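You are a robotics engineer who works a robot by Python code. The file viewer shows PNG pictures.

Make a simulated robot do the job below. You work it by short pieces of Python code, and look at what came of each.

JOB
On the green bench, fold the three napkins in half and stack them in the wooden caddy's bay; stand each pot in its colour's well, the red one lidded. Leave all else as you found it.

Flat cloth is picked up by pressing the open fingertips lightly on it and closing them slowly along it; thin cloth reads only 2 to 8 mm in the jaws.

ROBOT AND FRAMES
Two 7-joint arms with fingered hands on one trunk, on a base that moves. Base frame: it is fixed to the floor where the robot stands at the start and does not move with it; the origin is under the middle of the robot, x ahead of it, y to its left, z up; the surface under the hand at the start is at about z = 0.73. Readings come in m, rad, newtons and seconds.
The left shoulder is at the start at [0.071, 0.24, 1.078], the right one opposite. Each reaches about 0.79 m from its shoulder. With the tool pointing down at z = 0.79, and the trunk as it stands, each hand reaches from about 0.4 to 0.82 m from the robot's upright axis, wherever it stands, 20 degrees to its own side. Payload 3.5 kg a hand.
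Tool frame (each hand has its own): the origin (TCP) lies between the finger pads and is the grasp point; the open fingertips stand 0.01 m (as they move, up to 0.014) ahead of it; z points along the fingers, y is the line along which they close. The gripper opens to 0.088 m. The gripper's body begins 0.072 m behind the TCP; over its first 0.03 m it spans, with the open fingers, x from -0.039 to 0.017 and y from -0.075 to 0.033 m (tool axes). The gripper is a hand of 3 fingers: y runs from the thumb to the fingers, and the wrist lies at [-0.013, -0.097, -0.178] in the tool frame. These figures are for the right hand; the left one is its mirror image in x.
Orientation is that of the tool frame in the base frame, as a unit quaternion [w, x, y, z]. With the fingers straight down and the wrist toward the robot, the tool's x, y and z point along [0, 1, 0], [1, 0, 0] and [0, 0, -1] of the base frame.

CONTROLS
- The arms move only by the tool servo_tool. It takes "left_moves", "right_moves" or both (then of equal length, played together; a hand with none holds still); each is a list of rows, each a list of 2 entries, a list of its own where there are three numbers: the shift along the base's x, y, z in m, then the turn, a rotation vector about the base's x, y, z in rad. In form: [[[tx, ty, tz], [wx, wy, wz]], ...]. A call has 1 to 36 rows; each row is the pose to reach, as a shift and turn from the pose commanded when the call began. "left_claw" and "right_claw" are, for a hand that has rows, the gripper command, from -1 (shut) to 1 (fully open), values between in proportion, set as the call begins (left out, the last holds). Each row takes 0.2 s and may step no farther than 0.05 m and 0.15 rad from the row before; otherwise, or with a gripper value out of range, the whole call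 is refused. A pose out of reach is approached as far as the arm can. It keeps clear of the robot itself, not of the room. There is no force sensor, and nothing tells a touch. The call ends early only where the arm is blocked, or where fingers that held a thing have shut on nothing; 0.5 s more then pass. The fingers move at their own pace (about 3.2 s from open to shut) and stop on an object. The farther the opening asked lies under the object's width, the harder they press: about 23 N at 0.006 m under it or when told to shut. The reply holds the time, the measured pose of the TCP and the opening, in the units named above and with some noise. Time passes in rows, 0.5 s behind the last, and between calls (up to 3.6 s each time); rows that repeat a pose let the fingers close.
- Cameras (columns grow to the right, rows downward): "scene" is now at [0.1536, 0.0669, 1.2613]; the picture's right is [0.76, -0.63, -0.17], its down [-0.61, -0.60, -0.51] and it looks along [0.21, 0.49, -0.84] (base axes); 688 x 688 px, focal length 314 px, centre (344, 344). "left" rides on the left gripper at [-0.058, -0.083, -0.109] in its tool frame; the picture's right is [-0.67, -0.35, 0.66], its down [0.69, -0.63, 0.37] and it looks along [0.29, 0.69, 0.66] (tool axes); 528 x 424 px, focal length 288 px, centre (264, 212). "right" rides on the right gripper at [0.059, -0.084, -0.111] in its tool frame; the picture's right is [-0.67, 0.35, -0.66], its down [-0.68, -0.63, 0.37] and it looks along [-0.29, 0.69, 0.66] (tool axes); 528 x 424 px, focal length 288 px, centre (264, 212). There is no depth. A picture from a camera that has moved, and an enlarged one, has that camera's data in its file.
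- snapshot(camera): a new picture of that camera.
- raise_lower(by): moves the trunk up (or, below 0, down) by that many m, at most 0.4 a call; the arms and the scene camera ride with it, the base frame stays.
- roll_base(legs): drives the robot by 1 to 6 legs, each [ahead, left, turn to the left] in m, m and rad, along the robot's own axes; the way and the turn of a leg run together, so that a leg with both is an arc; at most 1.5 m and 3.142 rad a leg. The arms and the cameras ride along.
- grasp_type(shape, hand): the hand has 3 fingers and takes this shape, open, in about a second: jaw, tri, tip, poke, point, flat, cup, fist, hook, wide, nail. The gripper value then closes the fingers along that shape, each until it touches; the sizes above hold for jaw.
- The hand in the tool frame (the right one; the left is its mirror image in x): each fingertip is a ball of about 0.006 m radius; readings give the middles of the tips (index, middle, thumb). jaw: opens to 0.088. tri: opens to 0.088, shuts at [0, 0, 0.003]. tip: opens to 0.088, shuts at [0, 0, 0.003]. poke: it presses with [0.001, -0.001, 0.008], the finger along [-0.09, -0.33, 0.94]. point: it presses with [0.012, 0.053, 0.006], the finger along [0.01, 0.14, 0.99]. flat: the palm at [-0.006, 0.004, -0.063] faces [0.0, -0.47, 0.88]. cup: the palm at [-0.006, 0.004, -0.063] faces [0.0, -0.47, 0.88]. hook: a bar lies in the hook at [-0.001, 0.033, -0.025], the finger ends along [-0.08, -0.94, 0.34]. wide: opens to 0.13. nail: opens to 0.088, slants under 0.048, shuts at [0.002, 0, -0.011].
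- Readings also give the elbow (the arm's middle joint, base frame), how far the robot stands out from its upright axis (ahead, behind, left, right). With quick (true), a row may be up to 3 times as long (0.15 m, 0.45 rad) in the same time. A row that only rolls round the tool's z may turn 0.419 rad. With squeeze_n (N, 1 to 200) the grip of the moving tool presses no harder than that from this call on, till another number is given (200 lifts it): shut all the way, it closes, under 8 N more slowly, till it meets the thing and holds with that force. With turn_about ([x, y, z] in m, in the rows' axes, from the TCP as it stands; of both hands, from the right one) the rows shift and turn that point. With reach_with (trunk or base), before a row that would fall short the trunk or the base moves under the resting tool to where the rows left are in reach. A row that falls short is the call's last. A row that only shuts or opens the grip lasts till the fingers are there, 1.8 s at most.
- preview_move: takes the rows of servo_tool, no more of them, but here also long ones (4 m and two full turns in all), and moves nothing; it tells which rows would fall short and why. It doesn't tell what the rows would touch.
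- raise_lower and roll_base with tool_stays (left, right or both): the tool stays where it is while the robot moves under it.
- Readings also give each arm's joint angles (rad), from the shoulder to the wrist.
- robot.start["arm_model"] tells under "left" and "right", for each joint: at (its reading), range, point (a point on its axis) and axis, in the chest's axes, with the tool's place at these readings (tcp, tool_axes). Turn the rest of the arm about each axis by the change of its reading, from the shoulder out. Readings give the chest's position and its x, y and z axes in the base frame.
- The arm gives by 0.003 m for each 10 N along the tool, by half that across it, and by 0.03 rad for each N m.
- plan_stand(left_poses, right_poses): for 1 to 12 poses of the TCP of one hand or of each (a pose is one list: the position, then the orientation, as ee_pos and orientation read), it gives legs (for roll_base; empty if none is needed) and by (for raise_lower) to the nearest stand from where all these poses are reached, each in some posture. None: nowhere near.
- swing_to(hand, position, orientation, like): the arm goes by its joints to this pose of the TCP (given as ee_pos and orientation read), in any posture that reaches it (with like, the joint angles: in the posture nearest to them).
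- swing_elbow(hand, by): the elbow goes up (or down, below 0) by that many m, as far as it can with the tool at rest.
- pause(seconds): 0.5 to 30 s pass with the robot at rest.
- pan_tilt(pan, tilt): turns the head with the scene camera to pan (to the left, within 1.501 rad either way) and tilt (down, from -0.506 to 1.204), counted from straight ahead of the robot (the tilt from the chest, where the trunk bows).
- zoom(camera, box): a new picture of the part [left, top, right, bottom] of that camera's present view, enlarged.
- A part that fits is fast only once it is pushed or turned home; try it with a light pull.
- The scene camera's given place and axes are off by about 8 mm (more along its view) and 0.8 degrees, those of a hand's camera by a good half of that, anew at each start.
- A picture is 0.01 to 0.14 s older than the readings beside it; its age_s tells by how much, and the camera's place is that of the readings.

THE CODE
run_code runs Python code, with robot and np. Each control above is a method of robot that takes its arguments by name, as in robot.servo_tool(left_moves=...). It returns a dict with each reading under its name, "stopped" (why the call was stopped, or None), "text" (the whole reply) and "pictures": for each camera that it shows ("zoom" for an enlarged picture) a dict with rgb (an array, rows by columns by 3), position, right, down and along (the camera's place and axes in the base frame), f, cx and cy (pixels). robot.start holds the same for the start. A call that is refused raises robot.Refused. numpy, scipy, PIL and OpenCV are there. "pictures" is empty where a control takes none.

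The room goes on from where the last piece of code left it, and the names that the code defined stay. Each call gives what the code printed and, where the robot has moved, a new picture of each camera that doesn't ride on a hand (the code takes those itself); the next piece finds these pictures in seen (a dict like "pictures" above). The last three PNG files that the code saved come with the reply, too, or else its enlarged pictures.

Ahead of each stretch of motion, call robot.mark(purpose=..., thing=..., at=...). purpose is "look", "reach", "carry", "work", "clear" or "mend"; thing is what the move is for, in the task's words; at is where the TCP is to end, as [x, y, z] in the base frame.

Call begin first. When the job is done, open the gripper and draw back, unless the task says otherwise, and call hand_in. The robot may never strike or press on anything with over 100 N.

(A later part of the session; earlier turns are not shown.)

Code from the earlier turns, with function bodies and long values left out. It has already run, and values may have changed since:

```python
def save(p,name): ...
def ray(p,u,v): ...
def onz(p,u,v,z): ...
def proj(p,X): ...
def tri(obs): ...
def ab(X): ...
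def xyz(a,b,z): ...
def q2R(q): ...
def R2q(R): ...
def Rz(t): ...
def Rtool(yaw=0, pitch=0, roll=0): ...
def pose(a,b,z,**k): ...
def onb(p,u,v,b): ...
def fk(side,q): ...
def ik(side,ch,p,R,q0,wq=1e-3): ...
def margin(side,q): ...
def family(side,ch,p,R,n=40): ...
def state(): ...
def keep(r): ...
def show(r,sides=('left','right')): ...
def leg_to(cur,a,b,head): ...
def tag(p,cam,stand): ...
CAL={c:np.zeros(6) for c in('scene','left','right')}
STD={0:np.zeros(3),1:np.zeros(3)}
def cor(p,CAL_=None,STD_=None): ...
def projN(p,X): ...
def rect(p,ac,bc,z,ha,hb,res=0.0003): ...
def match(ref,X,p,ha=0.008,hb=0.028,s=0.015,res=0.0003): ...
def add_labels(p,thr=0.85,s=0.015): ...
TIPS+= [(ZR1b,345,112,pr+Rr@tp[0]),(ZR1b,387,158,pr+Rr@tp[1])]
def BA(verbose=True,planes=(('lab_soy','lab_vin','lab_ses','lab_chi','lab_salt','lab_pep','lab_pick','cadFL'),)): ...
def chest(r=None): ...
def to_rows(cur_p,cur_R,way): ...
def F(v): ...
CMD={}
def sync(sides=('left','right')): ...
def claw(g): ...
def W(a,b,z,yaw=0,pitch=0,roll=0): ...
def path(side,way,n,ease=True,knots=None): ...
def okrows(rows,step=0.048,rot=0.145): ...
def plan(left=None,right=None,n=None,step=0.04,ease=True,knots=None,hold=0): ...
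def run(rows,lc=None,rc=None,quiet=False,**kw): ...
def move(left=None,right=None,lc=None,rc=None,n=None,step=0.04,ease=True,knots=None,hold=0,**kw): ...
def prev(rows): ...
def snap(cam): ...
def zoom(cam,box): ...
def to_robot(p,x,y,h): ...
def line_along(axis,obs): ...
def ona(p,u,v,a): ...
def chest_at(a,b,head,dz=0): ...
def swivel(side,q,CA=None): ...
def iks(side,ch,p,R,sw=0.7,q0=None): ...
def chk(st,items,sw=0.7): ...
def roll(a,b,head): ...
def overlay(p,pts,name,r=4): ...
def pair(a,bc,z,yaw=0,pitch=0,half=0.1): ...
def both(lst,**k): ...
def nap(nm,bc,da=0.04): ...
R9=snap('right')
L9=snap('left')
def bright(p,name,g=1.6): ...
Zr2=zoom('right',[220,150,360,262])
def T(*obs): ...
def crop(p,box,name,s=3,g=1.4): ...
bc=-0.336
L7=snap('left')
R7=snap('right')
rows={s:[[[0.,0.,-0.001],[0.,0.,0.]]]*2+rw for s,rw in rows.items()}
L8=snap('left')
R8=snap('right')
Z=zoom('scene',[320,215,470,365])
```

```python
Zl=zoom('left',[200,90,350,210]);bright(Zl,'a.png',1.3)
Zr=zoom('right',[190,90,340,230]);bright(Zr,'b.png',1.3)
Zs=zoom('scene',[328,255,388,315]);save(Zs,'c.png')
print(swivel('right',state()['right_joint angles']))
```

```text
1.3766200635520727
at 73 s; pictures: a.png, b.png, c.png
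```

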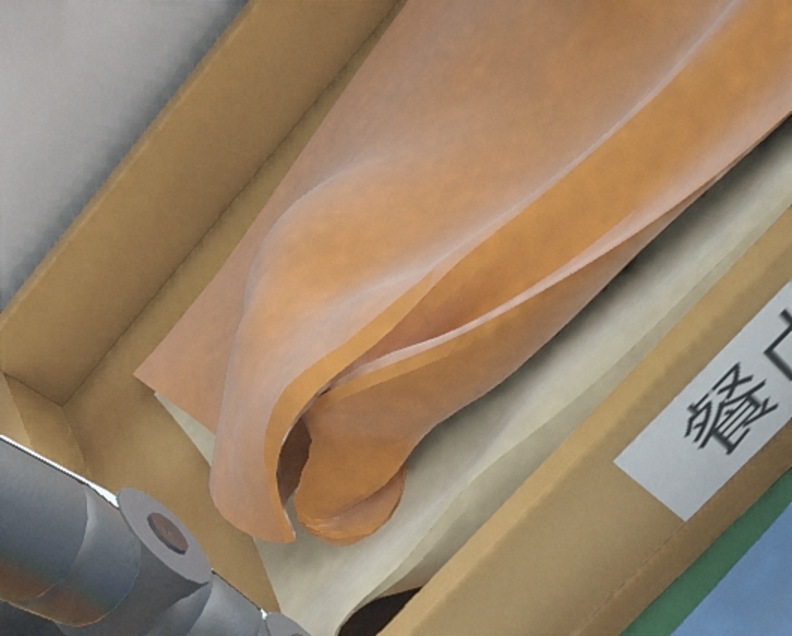

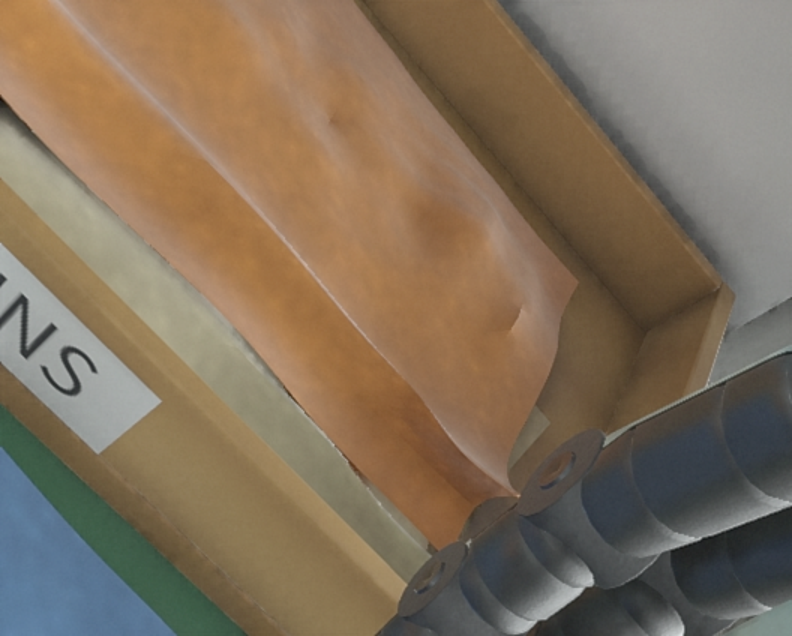

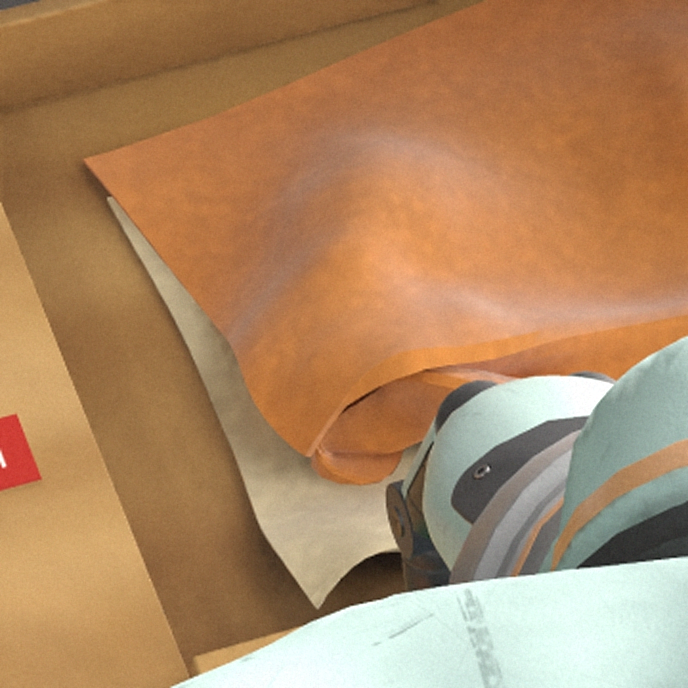

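```python
def curve3d(p1,pts1,p2,poly2):
    c1,c2=cor(p1),cor(p2);poly2=np.array(poly2,float);out=[]
    dense=np.concatenate([np.linspace(poly2[i],poly2[i+1],30) for i in range(len(poly2)-1)])
    for u,v in pts1:
        zs=np.arange(0.73,0.81,0.0005);X=np.array([onz(c1,u,v,z) for z in zs]);uv=projN(c2,X)
        d=np.linalg.norm(uv[:,None]-dense[None],axis=2).min(1);i=d.argmin();out.append(X[i]);print((u,v),ab(X[i]),round(d[i],1))
    return out
T((Z,570,243),(Zr,519/1.5,495/1.5));T((Zs,312,457),(Zl,293/1.5,540/1.5))
polyL=np.array([(293,540),(268,470),(275,420),(295,380),(370,320),(440,265),(560,180),(650,90),(730,5)])/1.5
polyR=np.array([(60,10),(150,105),(250,200),(330,305),(420,400),(455,450),(519,495)])/1.5
print('upper ridge L');curve3d(Zs,[(340,400),(400,355),(500,342),(600,326),(680,316)],Zl,polyL)
print('upper ridge R');curve3d(Z,[(350,290),(400,275),(470,260),(510,256),(540,256)],Zr,polyR)
print('front R');curve3d(Z,[(460,308),(500,298),(540,288)],Zr,np.array([(0,95),(130,230),(230,325),(330,440),(430,550)])/1.5)
print('lower ridge L');curve3d(Zs,[(430,375),(470,375),(360,483)],Zl,np.array([(330,545),(300,420),(330,388),(450,335),(600,250),(700,185)])/1.5)
print('far corners');T((Zs,84,160),(Zl,134/1.5,375/1.5));T((Z,479,130),(Zr,578/1.5,286/1.5))
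print('hump');curve3d(Zs,[(350,135),(290,200)],Zl,np.array([(230,380),(250,270),(290,205),(360,165)])/1.5)
```

```text
[ 0.5869 -0.4619  0.7565] 0.8
[ 0.5764 -0.2328  0.7559] 3.5
upper ridge L
(340, 400) [ 0.5812 -0.2402  0.7665] 0.5
(400, 355) [ 0.5845 -0.2536  0.7715] 0.2
(500, 342) [ 0.5851 -0.2752  0.7665] 0.4
(600, 326) [ 0.5896 -0.2992  0.757 ] 0.3
(680, 316) [ 0.5871 -0.3157  0.757 ] 0.9
upper ridge R
(350, 290) [ 0.6045 -0.3479  0.7405] 0.8
(400, 275) [ 0.6051 -0.3765  0.7415] 1.0
(470, 260) [ 0.6043 -0.4169  0.74  ] 0.8
(510, 256) [ 0.595  -0.4339  0.7475] 0.7
(540, 256) [ 0.587  -0.4462  0.752 ] 0.4
front R
(460, 308) [ 0.5749 -0.3975  0.742 ] 0.3
(500, 298) [ 0.5769 -0.4222  0.7385] 0.5
(540, 288) [ 0.5773 -0.4458  0.7375] 0.5
lower ridge L
(430, 375) [ 0.5838 -0.2601  0.7635] 0.4
(470, 375) [ 0.5891 -0.2713  0.7525] 0.2
(360, 483) [ 0.5664 -0.2397  0.7585] 0.9
far corners
[ 0.6723 -0.2138  0.7446] 5.2
[ 0.6889 -0.4599  0.7399] 1.4
hump
(350, 135) [ 0.6621 -0.2707  0.7455] 0.4
(290, 200) [ 0.6411 -0.2499  0.7555] 0.9
at 73 s; pictures: none, as the robot has not moved
```

```python
robot.mark(purpose='mend',thing='right elbow near the wall',at=F(CMD['right'][0]))
r=keep(robot.swing_elbow(hand='right',by=-0.11));show(r,('right',))
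robot.mark(purpose='mend',thing='orange napkin',at=F(xyz(0.59,-0.252,0.762)))
rows=plan(left=[W(0.56,-0.25,0.805,0,0.1),W(0.589,-0.252,0.786,0,0.1)],n=6)
r=run(rows,lc=claw(0.034))
Zl=zoom('left',[180,150,380,340]);bright(Zl,'a.png',1.3)
```

```text
right ab [ 0.4699 -0.4404  0.799 ] yaw,pitch,roll [0.005 0.004 0.005] gap 0.0222 elbow [ 0.089 -0.453  0.92 ] q [0.438, 0.567, -0.194, 1.7, 1.007, -1.429, 0.473]
t 73.9 base [ 0.0417 -0.0323] -0.308 chest [ 0.0483 -0.0371  1.1599] [0.9895, 0.0648, -0.1291] out [0.59, 0.26, 0.31, 0.46]
left rows 6 err mm [ 0.8 -0.1 -1.6] tips [[-0.0042, 0.0229, 0.0037], [0.0088, 0.0225, 0.0048], [0.0004, -0.024, 0.0035]]
left ab [ 0.5898 -0.2521  0.7844] yaw,pitch,roll [-0.002  0.1    0.003] gap 0.033 elbow [0.383 0.032 0.997] q [1.121, 0.016, -0.984, 0.941, 0.571, -1.606, 1.916]
t 75.4 base [ 0.0417 -0.0323] -0.308 chest [ 0.049  -0.0376  1.1595] [0.9894, 0.0649, -0.1302] out [0.64, 0.26, 0.31, 0.46]
left joints allow a turn about the tool's z of : [1.92, -0.349]
at 75 s; pictures: scene, a.png
```

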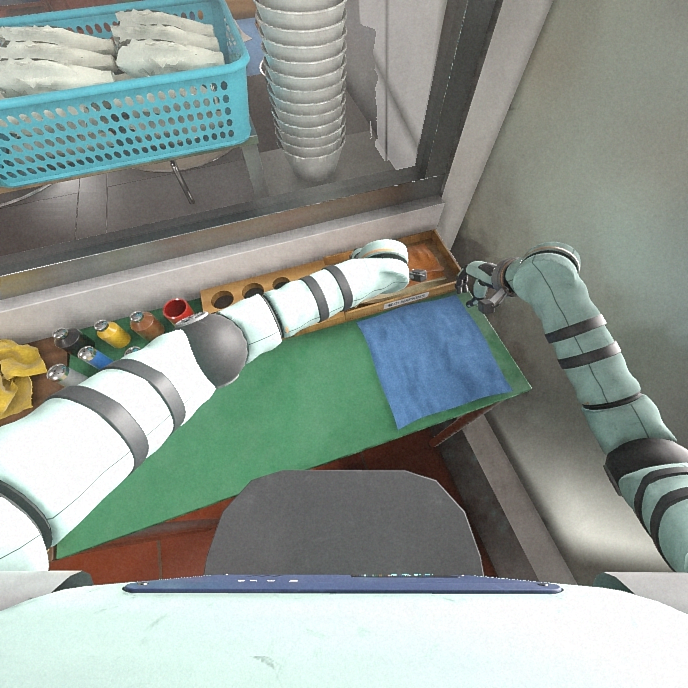

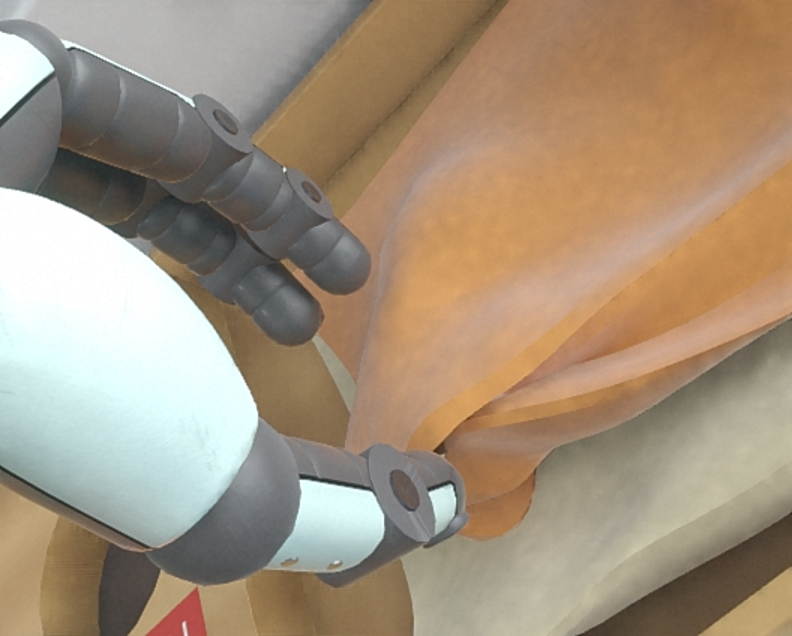

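```python
Zl2=Zl
def add_tips(p,side,uvs):
    r=p['st'];R=q2R(r[side+'_orientation']);o=np.array(r[side+'_ee_pos']);tp=np.array(r[side+'_fingertips'])
    for i,(u,v) in uvs.items():
        X=o+R@tp[i];TIPS.append((p,u,v,X));print('tip',i,proj(cor(p),X),(u,v))
add_tips(Zl2,'left',{0:(335/1.5,258/1.5),1:(288/1.5,310/1.5)})
add_tips(Zr2,'right',{0:(262/1.5,485/1.5),1:(352/1.5,570/1.5)})
print(add_labels(L9,thr=0.8),add_labels(R9,thr=0.8))
BA(verbose=False);print(CAL,STD)
for p,u,v,X in TIPS: print(proj(cor(p,CAL,{0:np.zeros(3)}),X)-[u,v])
# earlier left view = L8 (full frame); a.png was zoom box [200,90,350,210] at 5.28 px per px
f8=lambda P:np.array([(200+u/5.28,90+v/5.28) for u,v in P])
print('upper');curve3d(Zl2,np.array([(415,440),(440,405),(520,365),(600,295),(700,215)])/1.5,L8,f8([(293,540),(268,470),(275,420),(295,380),(370,320),(440,265),(560,180),(650,90),(730,5)]))
print('lower');curve3d(Zl2,np.array([(470,415),(560,372),(700,315)])/1.5,L8,f8([(330,388),(450,335),(600,250),(700,185),(790,115)]))
print('lower end');T((Zl2,490/1.5,538/1.5),(L8,*f8([(345,545)])[0]))
print('beige ridge');curve3d(Zl2,np.array([(550,630),(620,570),(720,500)])/1.5,L8,f8([(340,620),(420,535),(500,450),(600,370),(700,300)]))
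```

```text
tip 0 [234.7242 179.2907] (223.33333333333334, 172.0)
tip 1 [206.3817 212.4878] (192.0, 206.66666666666666)
tip 0 [166.3562 328.6249] (174.66666666666666, 323.3333333333333)
tip 1 [231.5691 389.7538] (234.66666666666666, 380.0)
[('soy', 0.0), ('vin', 0.82), ('ses', 0.77), ('chi', 0.9), ('salt', 0.0), ('pep', 0.51), ('pick', 0.88)] [('ses', 0.83), ('chi', 0.89), ('pep', 0.29), ('pick', 0.9)]
{'scene': array([-0.0116, -0.0026, -0.0037,  0.0009, -0.0058,  0.001 ]), 'left': array([-0.0025, -0.0057, -0.0042,  0.0023,  0.0023, -0.0135]), 'right': array([-0.0035, -0.0081, -0.0065, -0.0017, -0.0023, -0.0023])} {0: array([0., 0., 0.]), 1: array([-0.0003,  0.0001, -0.0003]), 2: array([0.0008, 0.0002, 0.0006]), 3: array([ 0.0005, -0.0004,  0.0012])}
[ 3.2564 -5.318 ]
[ 2.0808 -5.005 ]
[0.2617 2.0394]
[3.9447 0.2259]
[-4.1463 -0.4366]
[0.5209 3.9411]
upper
(np.float64(276.6666666666667), np.float64(293.3333333333333)) [ 0.583  -0.2482  0.7675] 0.1
(np.float64(293.3333333333333), np.float64(270.0)) [ 0.5843 -0.2559  0.7685] 0.2
(np.float64(346.6666666666667), np.float64(243.33333333333334)) [ 0.5791 -0.2721  0.769 ] 0.1
(np.float64(400.0), np.float64(196.66666666666666)) [ 0.5852 -0.2876  0.761 ] 0.3
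(np.float64(466.6666666666667), np.float64(143.33333333333334)) [ 0.5925 -0.3074  0.75  ] 0.4
lower
(np.float64(313.3333333333333), np.float64(276.6666666666667)) [ 0.5824 -0.2578  0.7635] 0.2
(np.float64(373.3333333333333), np.float64(248.0)) [ 0.5843 -0.2723  0.7535] 0.1
(np.float64(466.6666666666667), np.float64(210.0)) [ 0.5794 -0.2962  0.747 ] 0.0
lower end
[ 0.5767 -0.2381  0.741 ] 5.8
beige ridge
(np.float64(366.6666666666667), np.float64(420.0)) [ 0.548  -0.2508  0.757 ] 0.3
(np.float64(413.3333333333333), np.float64(380.0)) [ 0.5493 -0.2649  0.756 ] 0.2
(np.float64(480.0), np.float64(333.3333333333333)) [ 0.5495 -0.2827  0.754 ] 0.2
at 75 s; pictures: none, as the robot has not moved
```

```python
robot.mark(purpose='mend',thing='orange napkin',at=F(xyz(0.605,-0.258,0.815)))
r=move(left=[W(0.587,-0.252,0.763,0,0.1)],n=3,quiet=True)
r=move(left=[W(0.586,-0.252,0.763,0,0.1)],n=2,hold=5,lc=-1)
Zl=zoom('left',[180,150,380,340]);bright(Zl,'a.png',1.3)
if state()['left_finger_gap']>0.001 or True:
    r=move(left=[W(0.59,-0.253,0.79,-0.05,0.15),W(0.605,-0.258,0.815,-0.12,0.2)],n=6)
L10=snap('left');bright(L10,'b.png',1.3)
```

```text
left joints allow a turn about the tool's z of : [1.222, -0.349]
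left rows 7 err mm [ 0.5 -0.2 -1.6] tips [[-0.006, 0.0022, 0.003], [0.0099, 0.0016, 0.0052], [0.0001, -0.0083, 0.0029]]
left ab [ 0.5865 -0.2522  0.7614] yaw,pitch,roll [-0.002  0.1    0.003] gap 0.0 elbow [0.376 0.027 0.992] q [1.108, -0.01, -1.016, 0.867, 0.527, -1.525, 1.92]
t 79.2 base [ 0.0417 -0.0323] -0.308 chest [ 0.0489 -0.0375  1.1596] [0.9894, 0.0649, -0.13] out [0.62, 0.26, 0.31, 0.46]
left joints allow a turn about the tool's z of : [1.222, -0.349]
left rows 6 err mm [ 0.8  0.  -1. ] tips [[-0.006, 0.0022, 0.003], [0.0099, 0.0016, 0.0052], [0.0001, -0.0083, 0.0029]]
left ab [ 0.6058 -0.258   0.814 ] yaw,pitch,roll [-0.119  0.201 -0.002] gap 0.0 elbow [0.398 0.047 1.004] q [1.141, 0.091, -1.031, 1.052, 0.527, -1.55, 1.857]
t 80.8 base [ 0.0417 -0.0323] -0.308 chest [ 0.049  -0.0375  1.1595] [0.9894, 0.0649, -0.1301] out [0.64, 0.26, 0.3, 0.46]
left joints allow a turn about the tool's z of : [1.222, -0.524]
at 81 s; pictures: scene, a.png, b.png
```

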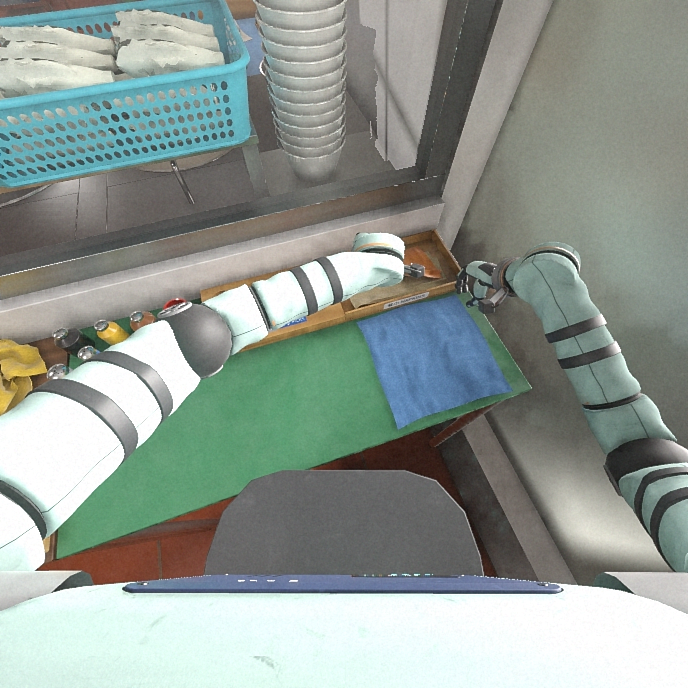

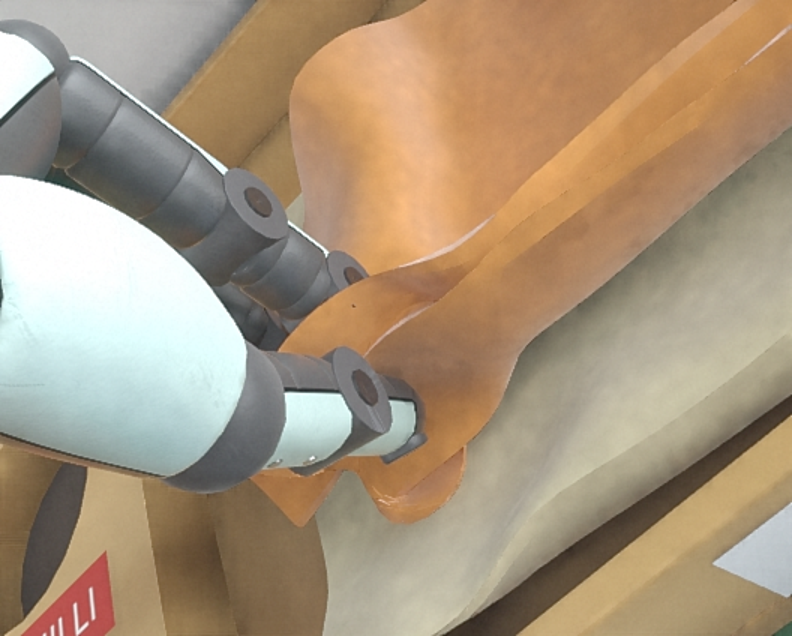

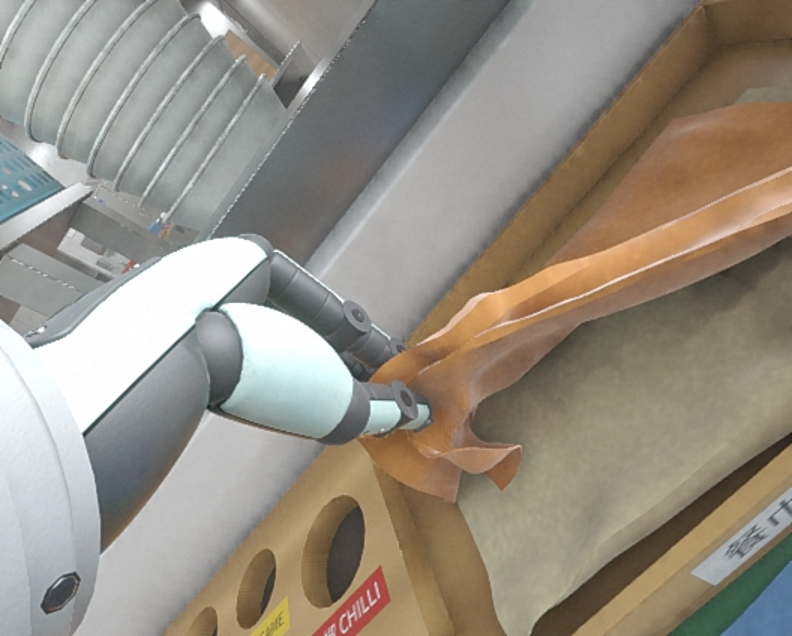

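```python
robot.mark(purpose='mend',thing='orange napkin',at=F(xyz(0.665,-0.275,0.85)))
rows=plan(left=[W(0.625,-0.265,0.842,-0.25,0.25),W(0.668,-0.278,0.852,-0.45,0.3)],n=7)
r=run(rows)
L11=snap('left');bright(L11,'b.png',1.3)
Z=zoom('scene',[320,195,490,365]);save(Z,'Z.png')
```

```text
left rows 7 err mm [ 0.7 -0.  -0.9] tips [[-0.006, 0.0022, 0.003], [0.0099, 0.0016, 0.0052], [0.0011, -0.0077, 0.0022]]
left ab [ 0.6687 -0.278   0.8511] yaw,pitch,roll [-0.452  0.3   -0.001] gap 0.0 elbow [0.426 0.059 1.042] q [1.269, 0.199, -1.1, 0.941, 0.532, -1.031, 1.433]
t 82.7 base [ 0.0417 -0.0323] -0.308 chest [ 0.0492 -0.0374  1.1595] [0.9893, 0.0649, -0.1303] out [0.7, 0.26, 0.3, 0.46]
left joints allow a turn about the tool's z of : [0.524, -0.698]
at 83 s; pictures: scene, b.png, Z.png
```

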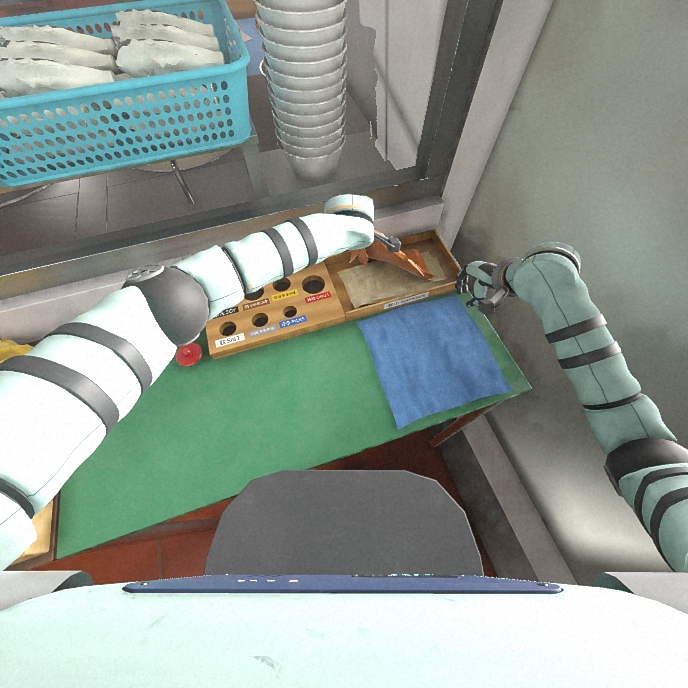

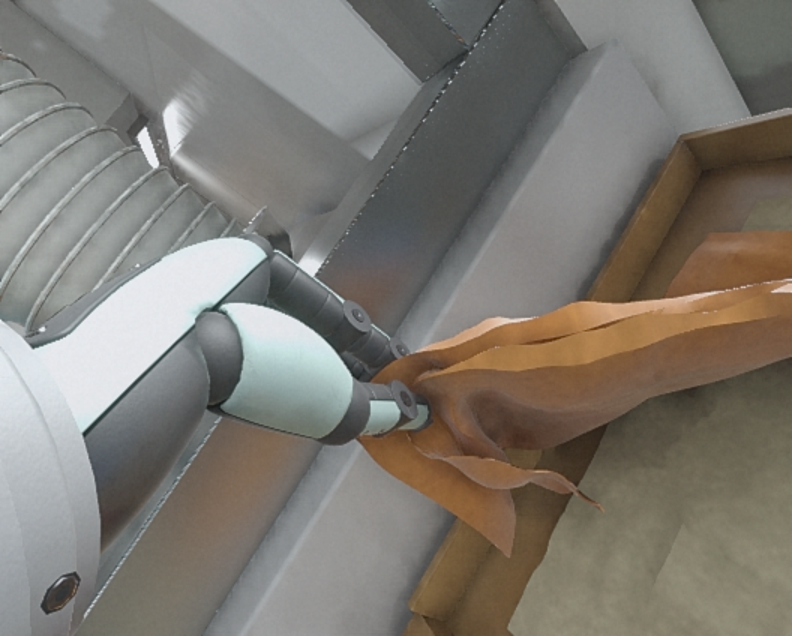

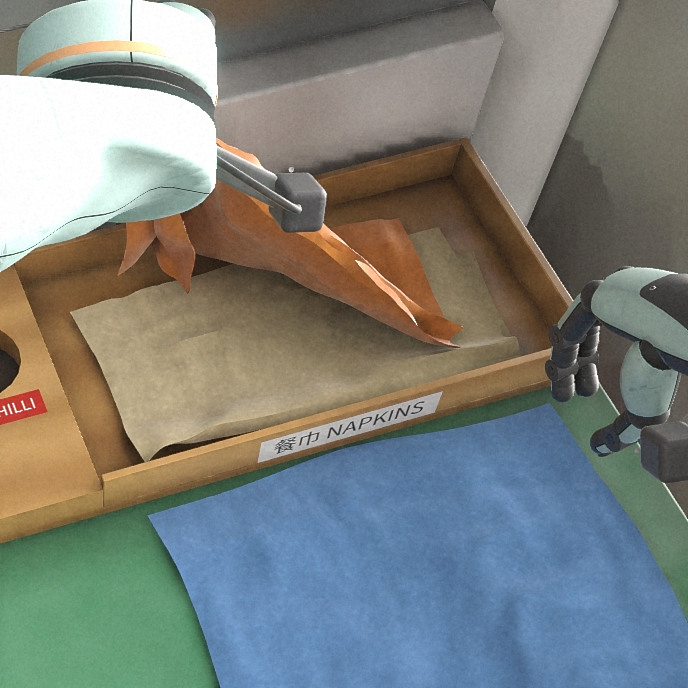

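```python
T((L11,603/1.5,510/1.5),(Z,189,293));T((L11,508/1.5,557/1.5),(Z,119,275))
Zs=zoom('scene',[395,240,455,300]);save(Zs,'a.png')
R11=snap('right');bright(R11,'b.png',1.3)
Zr=zoom('right',[140,60,320,230]);bright(Zr,'c.png',1.3)
for dz in (0,-0.05):
  ch=chest();ch=(ch[0]+np.array([0.018*(dz!=0),0,dz]),ch[1])
  for a,z,p in [(0.672,0.772,0.45),(0.672,0.772,0.25),(0.45,0.835,0.2)]:
    q,e,pts=iks('right',ch,xyz(a,-0.44,z),Rtool(pitch=p),0.8);print(dz,a,p,np.round(q,2),round(e,4),np.round(ab(pts[3]),3))
    q,e,pts=iks('left',ch,xyz(a,-0.24,z),Rtool(pitch=p,yaw=-0.2),1.0);print(dz,a,p,np.round(q,2),round(e,4),np.round(ab(pts[3]),3))
```

```text
[ 0.639  -0.2814  0.761 ] 1.0
[ 0.6577 -0.2437  0.7698] 0.2
0 0.672 0.45 [ 0.96  0.37 -0.51  0.61  1.2  -0.28 -0.39] 0.0 [ 0.24  -0.404  0.984]
0 0.672 0.45 [ 1.08  0.05 -1.03  0.73 -0.02 -1.05  1.84] 0.0 [0.382 0.042 0.986]
0 0.672 0.25 [ 1.09  0.33 -0.51  0.44  1.17 -0.5  -0.25] 0.0 [ 0.27  -0.39   1.016]
0 0.672 0.25 [ 1.16  0.04 -0.97  0.66  0.29 -1.04  1.59] 0.0 [0.391 0.03  1.007]
0 0.45 0.2 [ 0.31  0.69 -0.2   1.91  0.94 -1.21  0.51] 0.0 [ 0.04  -0.478  0.927]
0 0.45 0.2 [ 1.03  0.16 -1.22  1.67  0.78 -2.15  2.3 ] 0.0 [0.39  0.078 0.975]
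-0.05 0.672 0.45 [ 0.84  0.48 -0.47  1.03  0.78 -0.52  0.2 ] 0.0 [ 0.222 -0.442  0.92 ]
-0.05 0.672 0.45 [ 1.05  0.18 -1.02  1.09  0.16 -1.31  1.8 ] 0.0 [0.417 0.072 0.936]
-0.05 0.672 0.25 [ 0.95  0.46 -0.48  0.93  0.92 -0.78  0.22] 0.0 [ 0.248 -0.437  0.944]
-0.05 0.672 0.25 [ 1.12  0.18 -0.96  1.03  0.44 -1.33  1.64] 0.0 [0.427 0.062 0.955]
-0.05 0.45 0.2 [ 0.31  0.74 -0.13  2.07  1.04 -1.4   0.64] 0.0 [ 0.055 -0.496  0.887]
-0.05 0.45 0.2 [ 1.08  0.17 -1.17  1.81  1.01 -2.42  2.46] 0.0 [0.417 0.066 0.939]
at 83 s; pictures: a.png, b.png, c.png
```

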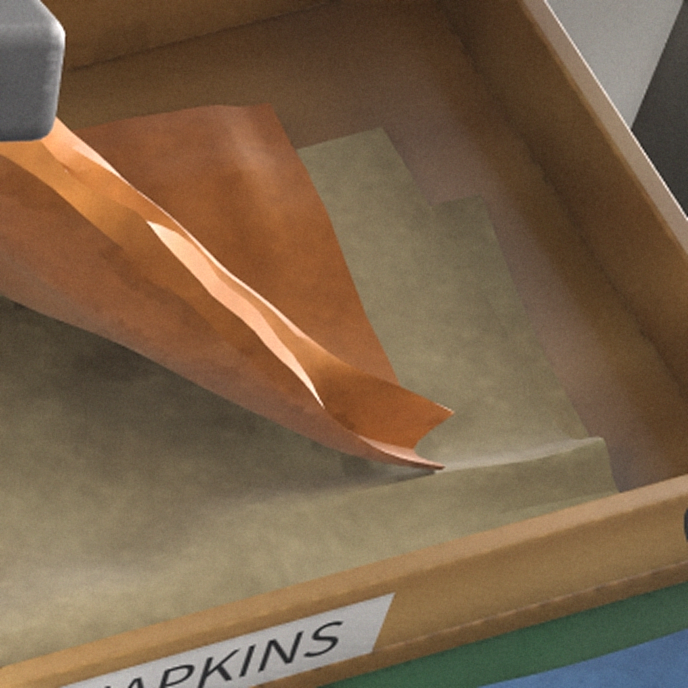

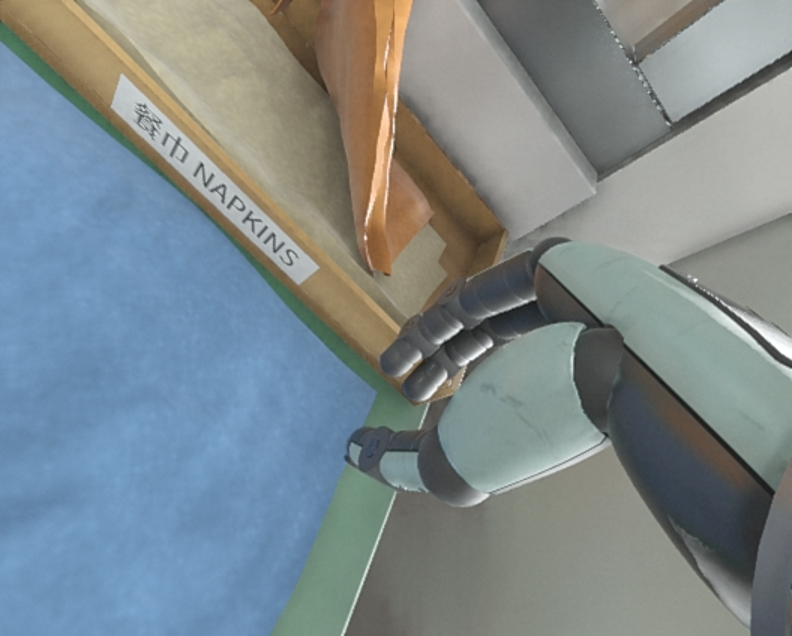

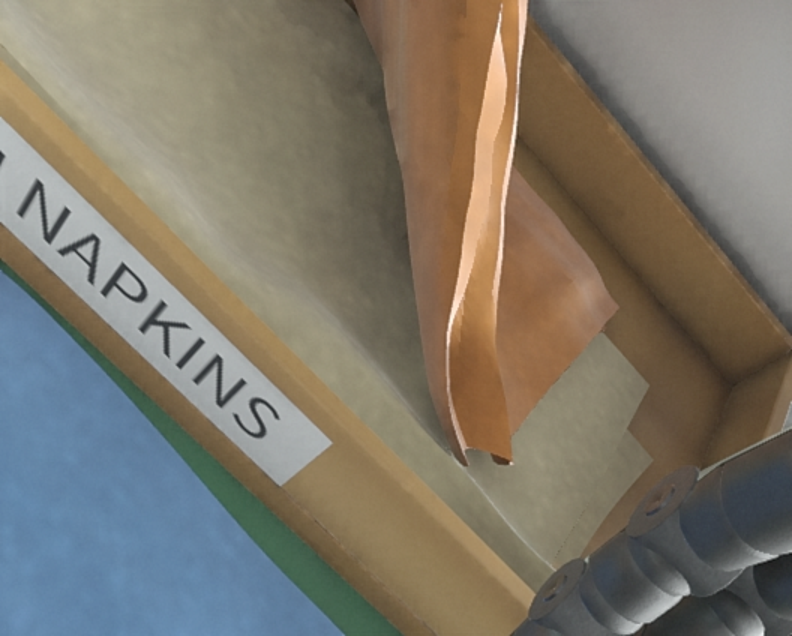

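```python
print('upper end');T((Zs,453,412),(Zr,512/1.5,463/1.5))
print('lower end');T((Zs,442,467),(Zr,467/1.5,465/1.5))
print('orange top FR');T((Zs,271,106),(Zr,619/1.5,309/1.5))
print('beige top FR');T((Zs,383,128),(Zr,649/1.5,385/1.5))
print('beige bottom FR');T((Zs,485,197),(Zr,653/1.5,460/1.5))
print('upper');curve3d(Zs,[(400,385),(330,360),(270,310),(200,250),(130,190)],Zr,np.array([(512,463),(497,390),(495,290),(510,180),(522,60),(527,0)])/1.5)
print('lower');curve3d(Zs,[(400,458),(360,438),(322,402),(270,335),(200,270)],Zr,np.array([(467,465),(450,400),(448,330),(465,250),(480,140),(497,30)])/1.5)
print('beige ridge',[ab(onz(cor(Zs),u,v,0.753)) for u,v in [(600,437),(500,460),(400,475),(300,492)]])
```

```text
upper end
[ 0.5745 -0.43    0.7504] 0.5
lower end
[ 0.5613 -0.4211  0.7516] 0.4
orange top FR
[ 0.6728 -0.4347  0.7403] 0.3
beige top FR
[ 0.6607 -0.4567  0.7384] 0.2
beige bottom FR
[ 0.6348 -0.469   0.7392] 0.4
upper
(400, 385) [ 0.5932 -0.4299  0.738 ] 0.2
(330, 360) [ 0.6046 -0.4191  0.737 ] 2.5
(270, 310) [ 0.5989 -0.3958  0.767 ] 0.1
(200, 250) [ 0.6161 -0.3871  0.7695] 0.3
(130, 190) [ 0.6287 -0.3752  0.778 ] 0.3
lower
(400, 458) [ 0.5541 -0.4037  0.7695] 0.0
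(360, 438) [ 0.5734 -0.4083  0.7515] 0.0
(322, 402) [ 0.5697 -0.393   0.7725] 0.4
(270, 335) [ 0.5715 -0.3772  0.796 ] 0.4
(200, 270) [ 0.5846 -0.3665  0.804 ] 0.1
beige ridge [array([ 0.5577, -0.4547,  0.753 ]), array([ 0.5585, -0.4324,  0.753 ]), array([ 0.5611, -0.4113,  0.753 ]), array([ 0.5633, -0.39  ,  0.753 ])]
at 83 s; pictures: none, as the robot has not moved
```

```python
robot.mark(purpose='mend',thing='orange napkin',at=F(xyz(0.59,-0.392,0.757)))
rows=plan(left=[W(0.68,-0.243,0.84,-0.3,0.3)],right=[W(0.545,-0.425,0.803,-0.25,0.05),W(0.588,-0.398,0.79,-0.45,0.1)],n=7)
prev(rows)
r=run(rows,rc=claw(0.04))
Zs=zoom('scene',[370,225,460,315]);save(Zs,'a.png')
Zr2=zoom('right',[150,150,360,380]);bright(Zr2,'c.png',1.3)
L12=snap('left');bright(L12,'b.png',1.3)
```

```text
every row is in reach
left fingertips at the last pose, as now bent (base frame): [[0.725, 0.018, 0.837], [0.724, 0.033, 0.835], [0.715, 0.024, 0.834]]
right fingertips at the last pose, as now bent (base frame): [[0.711, -0.151, 0.788], [0.71, -0.165, 0.788], [0.676, -0.154, 0.784]]
left rows 7 err mm [ 0.6  0.7 -1.4] tips [[-0.006, 0.0022, 0.003], [0.0099, 0.0016, 0.0052], [0.0011, -0.0077, 0.0022]]
right rows 7 err mm [ 0.7  0.3 -0.5] tips [[0.0051, 0.0262, 0.0021], [-0.009, 0.0256, 0.0018], [0.0004, -0.0269, 0.0027]]
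left ab [ 0.6806 -0.2423  0.8386] yaw,pitch,roll [-0.305  0.3   -0.001] gap 0.0 elbow [0.428 0.073 1.031] q [1.222, 0.236, -1.091, 0.99, 0.49, -1.159, 1.593]
right ab [ 0.5887 -0.3977  0.7895] yaw,pitch,roll [-0.449  0.099  0.004] gap 0.0392 elbow [ 0.192 -0.374  0.927] q [0.714, 0.25, -0.274, 1.306, 0.389, -1.346, 0.972]
t 84.8 base [ 0.0417 -0.0323] -0.308 chest [ 0.0497 -0.037   1.1596] [0.9893, 0.0649, -0.1305] out [0.7, 0.26, 0.31, 0.35]
left joints allow a turn about the tool's z of : [0.698, -0.698]
right joints allow a turn about the tool's z of : [0.524, -1.571]
at 85 s; pictures: scene, a.png, c.png, b.png
```

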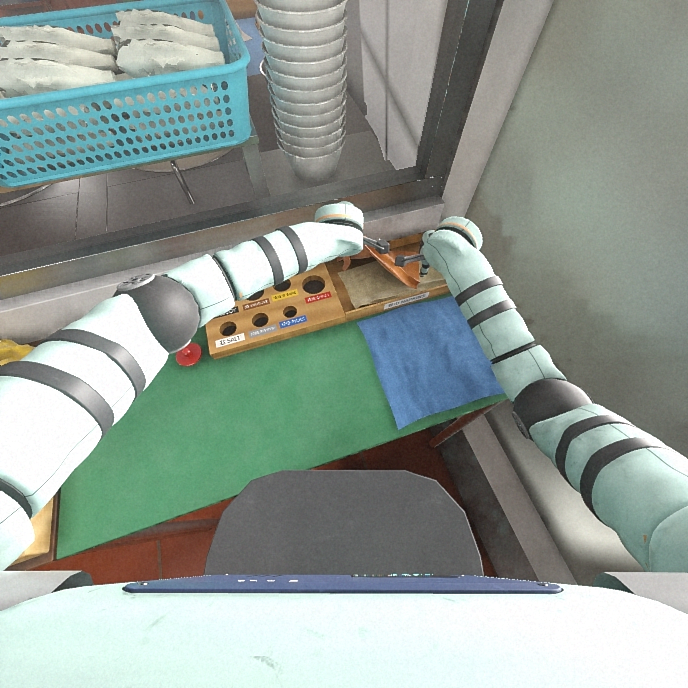

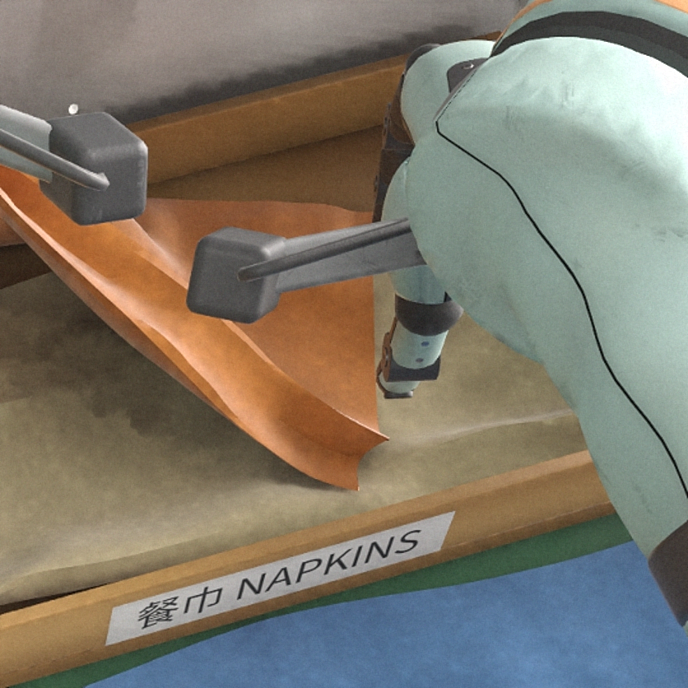

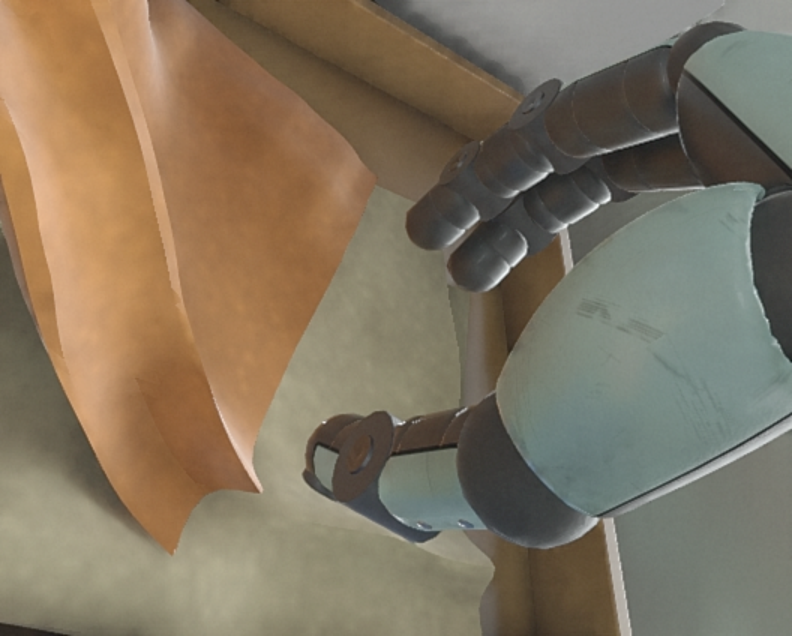

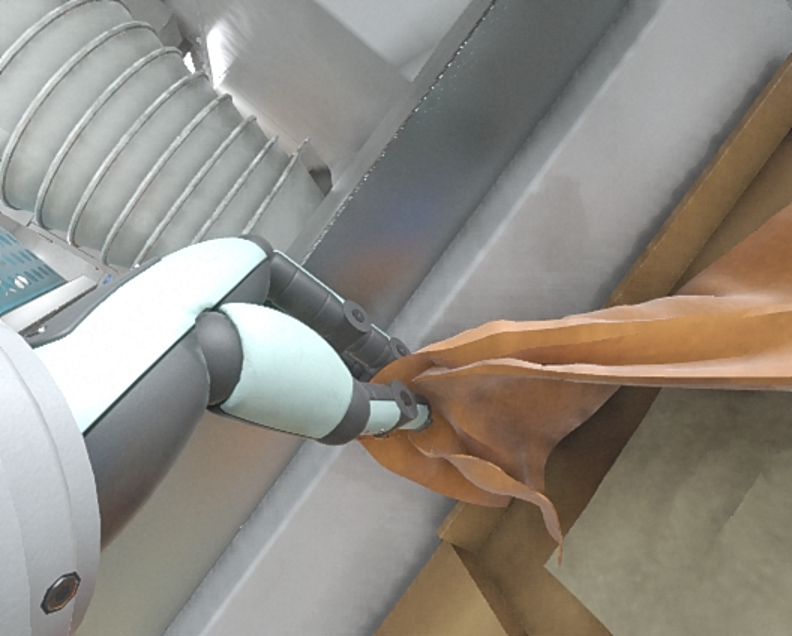

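```python
print('upper end');T((Zs,388,438),(Zr2,261/1.5,491/1.5))
print('lower end');T((Zs,358,490),(Zr2,174/1.5,555/1.5))
print('valley end');T((Zs,358,458),(Zr2,205/1.5,497/1.5))
print('upper');curve3d(Zs,[(350,420),(310,395),(270,363),(240,330)],Zr2,np.array([(261,491),(215,400),(180,300),(150,170),(125,70),(100,0)])/1.5)
print('lower');curve3d(Zs,[(330,484),(300,470),(260,445),(220,408),(170,360)],Zr2,np.array([(174,555),(120,490),(75,410),(60,340),(40,230),(10,120)])/1.5)
print('beige ridge',[ab(onz(cor(Zs),u,v,0.752)) for u,v in [(560,412),(420,440),(250,500)]])
print('left corner',ab(onz(cor(L12),562/1.5,562/1.5,0.745)))
```

```text
upper end
[ 0.5642 -0.3886  0.7551] 0.1
lower end
[ 0.5527 -0.3751  0.749 ] 0.9
valley end
[ 0.5626 -0.3789  0.751 ] 0.5
upper
(350, 420) [ 0.5762 -0.3818  0.752 ] 0.5
(310, 395) [ 0.5868 -0.3724  0.755 ] 0.1
(270, 363) [ 0.5949 -0.3606  0.765 ] 0.4
(240, 330) [ 0.5942 -0.3469  0.7855] 0.3
lower
(330, 484) [ 0.5593 -0.3691  0.746 ] 0.7
(300, 470) [ 0.5647 -0.3608  0.7495] 0.8
(260, 445) [ 0.5732 -0.35    0.7555] 0.3
(220, 408) [ 0.5865 -0.3415  0.7605] 0.2
(170, 360) [ 0.6022 -0.3301  0.769 ] 0.9
beige ridge [array([ 0.5595, -0.4449,  0.752 ]), array([ 0.5626, -0.3992,  0.752 ]), array([ 0.5571, -0.3407,  0.752 ])]
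left corner [ 0.6537 -0.2229  0.745 ]
at 85 s; pictures: none, as the robot has not moved
```

```python
rows=plan(right=[W(0.589,-0.358,0.787,-0.52,0.05),W(0.589,-0.355,0.759,-0.52,0.05)],n=6)
pv=robot.preview_move(right_moves=rows['right']);print(pv['text'])
if 'every row is in reach' in pv['text']:
    robot.mark(purpose='mend',thing='orange napkin',at=F(xyz(0.589,-0.355,0.759)))
    r=run(rows)
Zs=zoom('scene',[370,225,460,315]);save(Zs,'a.png')
Zr2=zoom('right',[130,150,360,380]);bright(Zr2,'c.png',1.3)
```

```text
every row is in reach
right fingertips at the last pose, as now bent (base frame): [[0.705, -0.113, 0.756], [0.703, -0.127, 0.756], [0.652, -0.111, 0.754]]
right rows 6 err mm [ 0.4  0.2 -0.6] tips [[0.0051, 0.0262, 0.0021], [-0.009, 0.0256, 0.0018], [0.0004, -0.0269, 0.0027]]
right ab [ 0.5894 -0.3548  0.7584] yaw,pitch,roll [-0.518  0.051  0.004] gap 0.0392 elbow [ 0.205 -0.362  0.932] q [0.757, 0.22, -0.433, 1.204, 0.36, -1.368, 1.208]
t 86.5 base [ 0.0417 -0.0323] -0.308 chest [ 0.0496 -0.0366  1.16  ] [0.9894, 0.0648, -0.13] out [0.7, 0.26, 0.31, 0.34]
right joints allow a turn about the tool's z of : [0.0, -1.571]
at 86 s; pictures: scene, a.png, c.png
```

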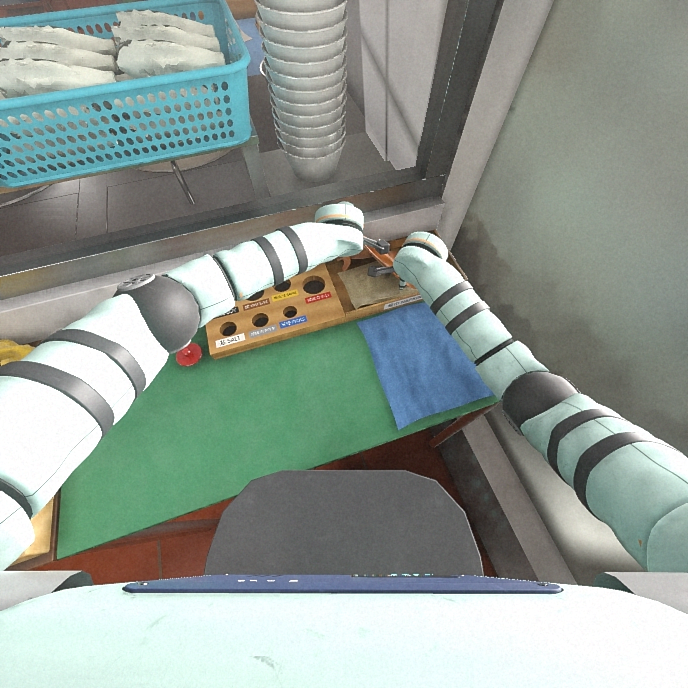

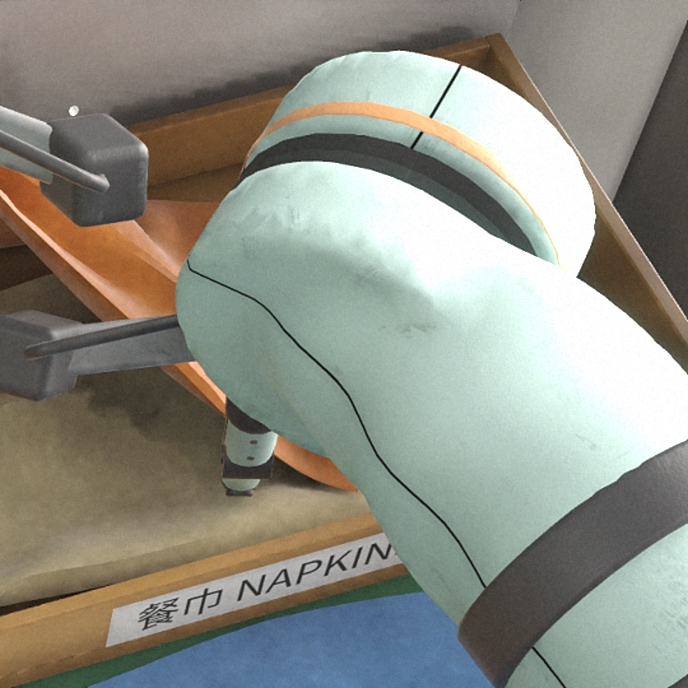

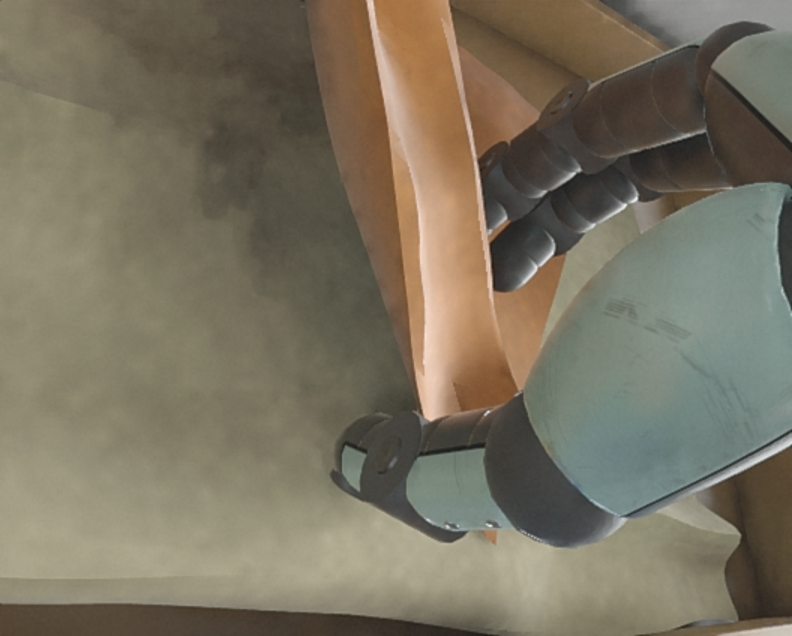

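```python
r=move(right=[W(0.589,-0.355,0.758,-0.52,0.05)],n=2,hold=6,rc=-1)
robot.mark(purpose='mend',thing='orange napkin',at=F(xyz(0.60,-0.42,0.875)))
rows=plan(left=[W(0.665,-0.245,0.862,-0.3,0.3),W(0.61,-0.252,0.878,-0.25,0.3)],right=[W(0.592,-0.38,0.81,-0.3,0.15),W(0.61,-0.42,0.878,0.05,0.3)],n=10,knots=[0,0.5,1])
for l,rr in zip(rows['left'],rows['right']):
    print(round(np.linalg.norm(CMD['left'][0]+l[0]-CMD['right'][0]-rr[0]),3),end=' ')
pv=robot.preview_move(left_moves=rows['left'],right_moves=rows['right']);print(pv['text'])
if 'every row is in reach' in pv['text']:
    r=run(rows)
L12=snap('left');bright(L12,'a.png',1.3);R12=snap('right');bright(R12,'b.png',1.3)
Z=zoom('scene',[300,180,480,360]);save(Z,'c.png')
```

```text
right rows 8 err mm [ 0.5 -0.1 -0.4] tips [[0.0051, 0.0042, 0.0037], [-0.01, 0.0015, 0.005], [0.0009, -0.0078, 0.0036]]
right ab [ 0.5895 -0.3551  0.7576] yaw,pitch,roll [-0.518  0.051  0.004] gap 0.0 elbow [ 0.205 -0.362  0.932] q [0.757, 0.22, -0.433, 1.201, 0.36, -1.365, 1.206]
t 90.2 base [ 0.0417 -0.0323] -0.308 chest [ 0.0496 -0.0366  1.16  ] [0.9894, 0.0648, -0.13] out [0.7, 0.26, 0.31, 0.34]
right joints allow a turn about the tool's z of : [0.0, -1.571]
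0.166 0.166 0.165 0.163 0.162 0.16 0.159 0.161 0.164 0.168 every row is in reach
left fingertips at the last pose, as now bent (base frame): [[0.664, -0.016, 0.875], [0.662, 0.0, 0.873], [0.654, -0.011, 0.872]]
right fingertips at the last pose, as now bent (base frame): [[0.724, -0.161, 0.874], [0.729, -0.175, 0.873], [0.716, -0.17, 0.871]]
left rows 10 err mm [ 0.5  0.  -0.5] tips [[-0.006, 0.0022, 0.003], [0.0099, 0.0016, 0.0052], [0.0002, -0.0085, 0.0032]]
right rows 10 err mm [ 0.9  0.1 -0.3] tips [[0.0058, 0.003, 0.0042], [-0.01, 0.0015, 0.005], [0.0009, -0.0078, 0.0036]]
left ab [ 0.6105 -0.252   0.8775] yaw,pitch,roll [-0.252  0.3    0.   ] gap 0.0 elbow [0.42  0.082 1.014] q [1.15, 0.229, -1.012, 1.328, 0.552, -1.602, 1.775]
right ab [ 0.6109 -0.4199  0.8777] yaw,pitch,roll [0.051 0.305 0.001] gap 0.0 elbow [ 0.18  -0.468  0.982] q [0.799, 0.618, -0.443, 1.401, 0.935, -0.972, 0.431]
t 92.7 base [ 0.0417 -0.0323] -0.308 chest [ 0.0493 -0.0373  1.16  ] [0.9894, 0.0649, -0.1299] out [0.69, 0.26, 0.31, 0.45]
left joints allow a turn about the tool's z of : [1.222, -1.047]
right joints allow a turn about the tool's z of : [2.269, -1.396]
at 93 s; pictures: scene, a.png, b.png, c.png
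```

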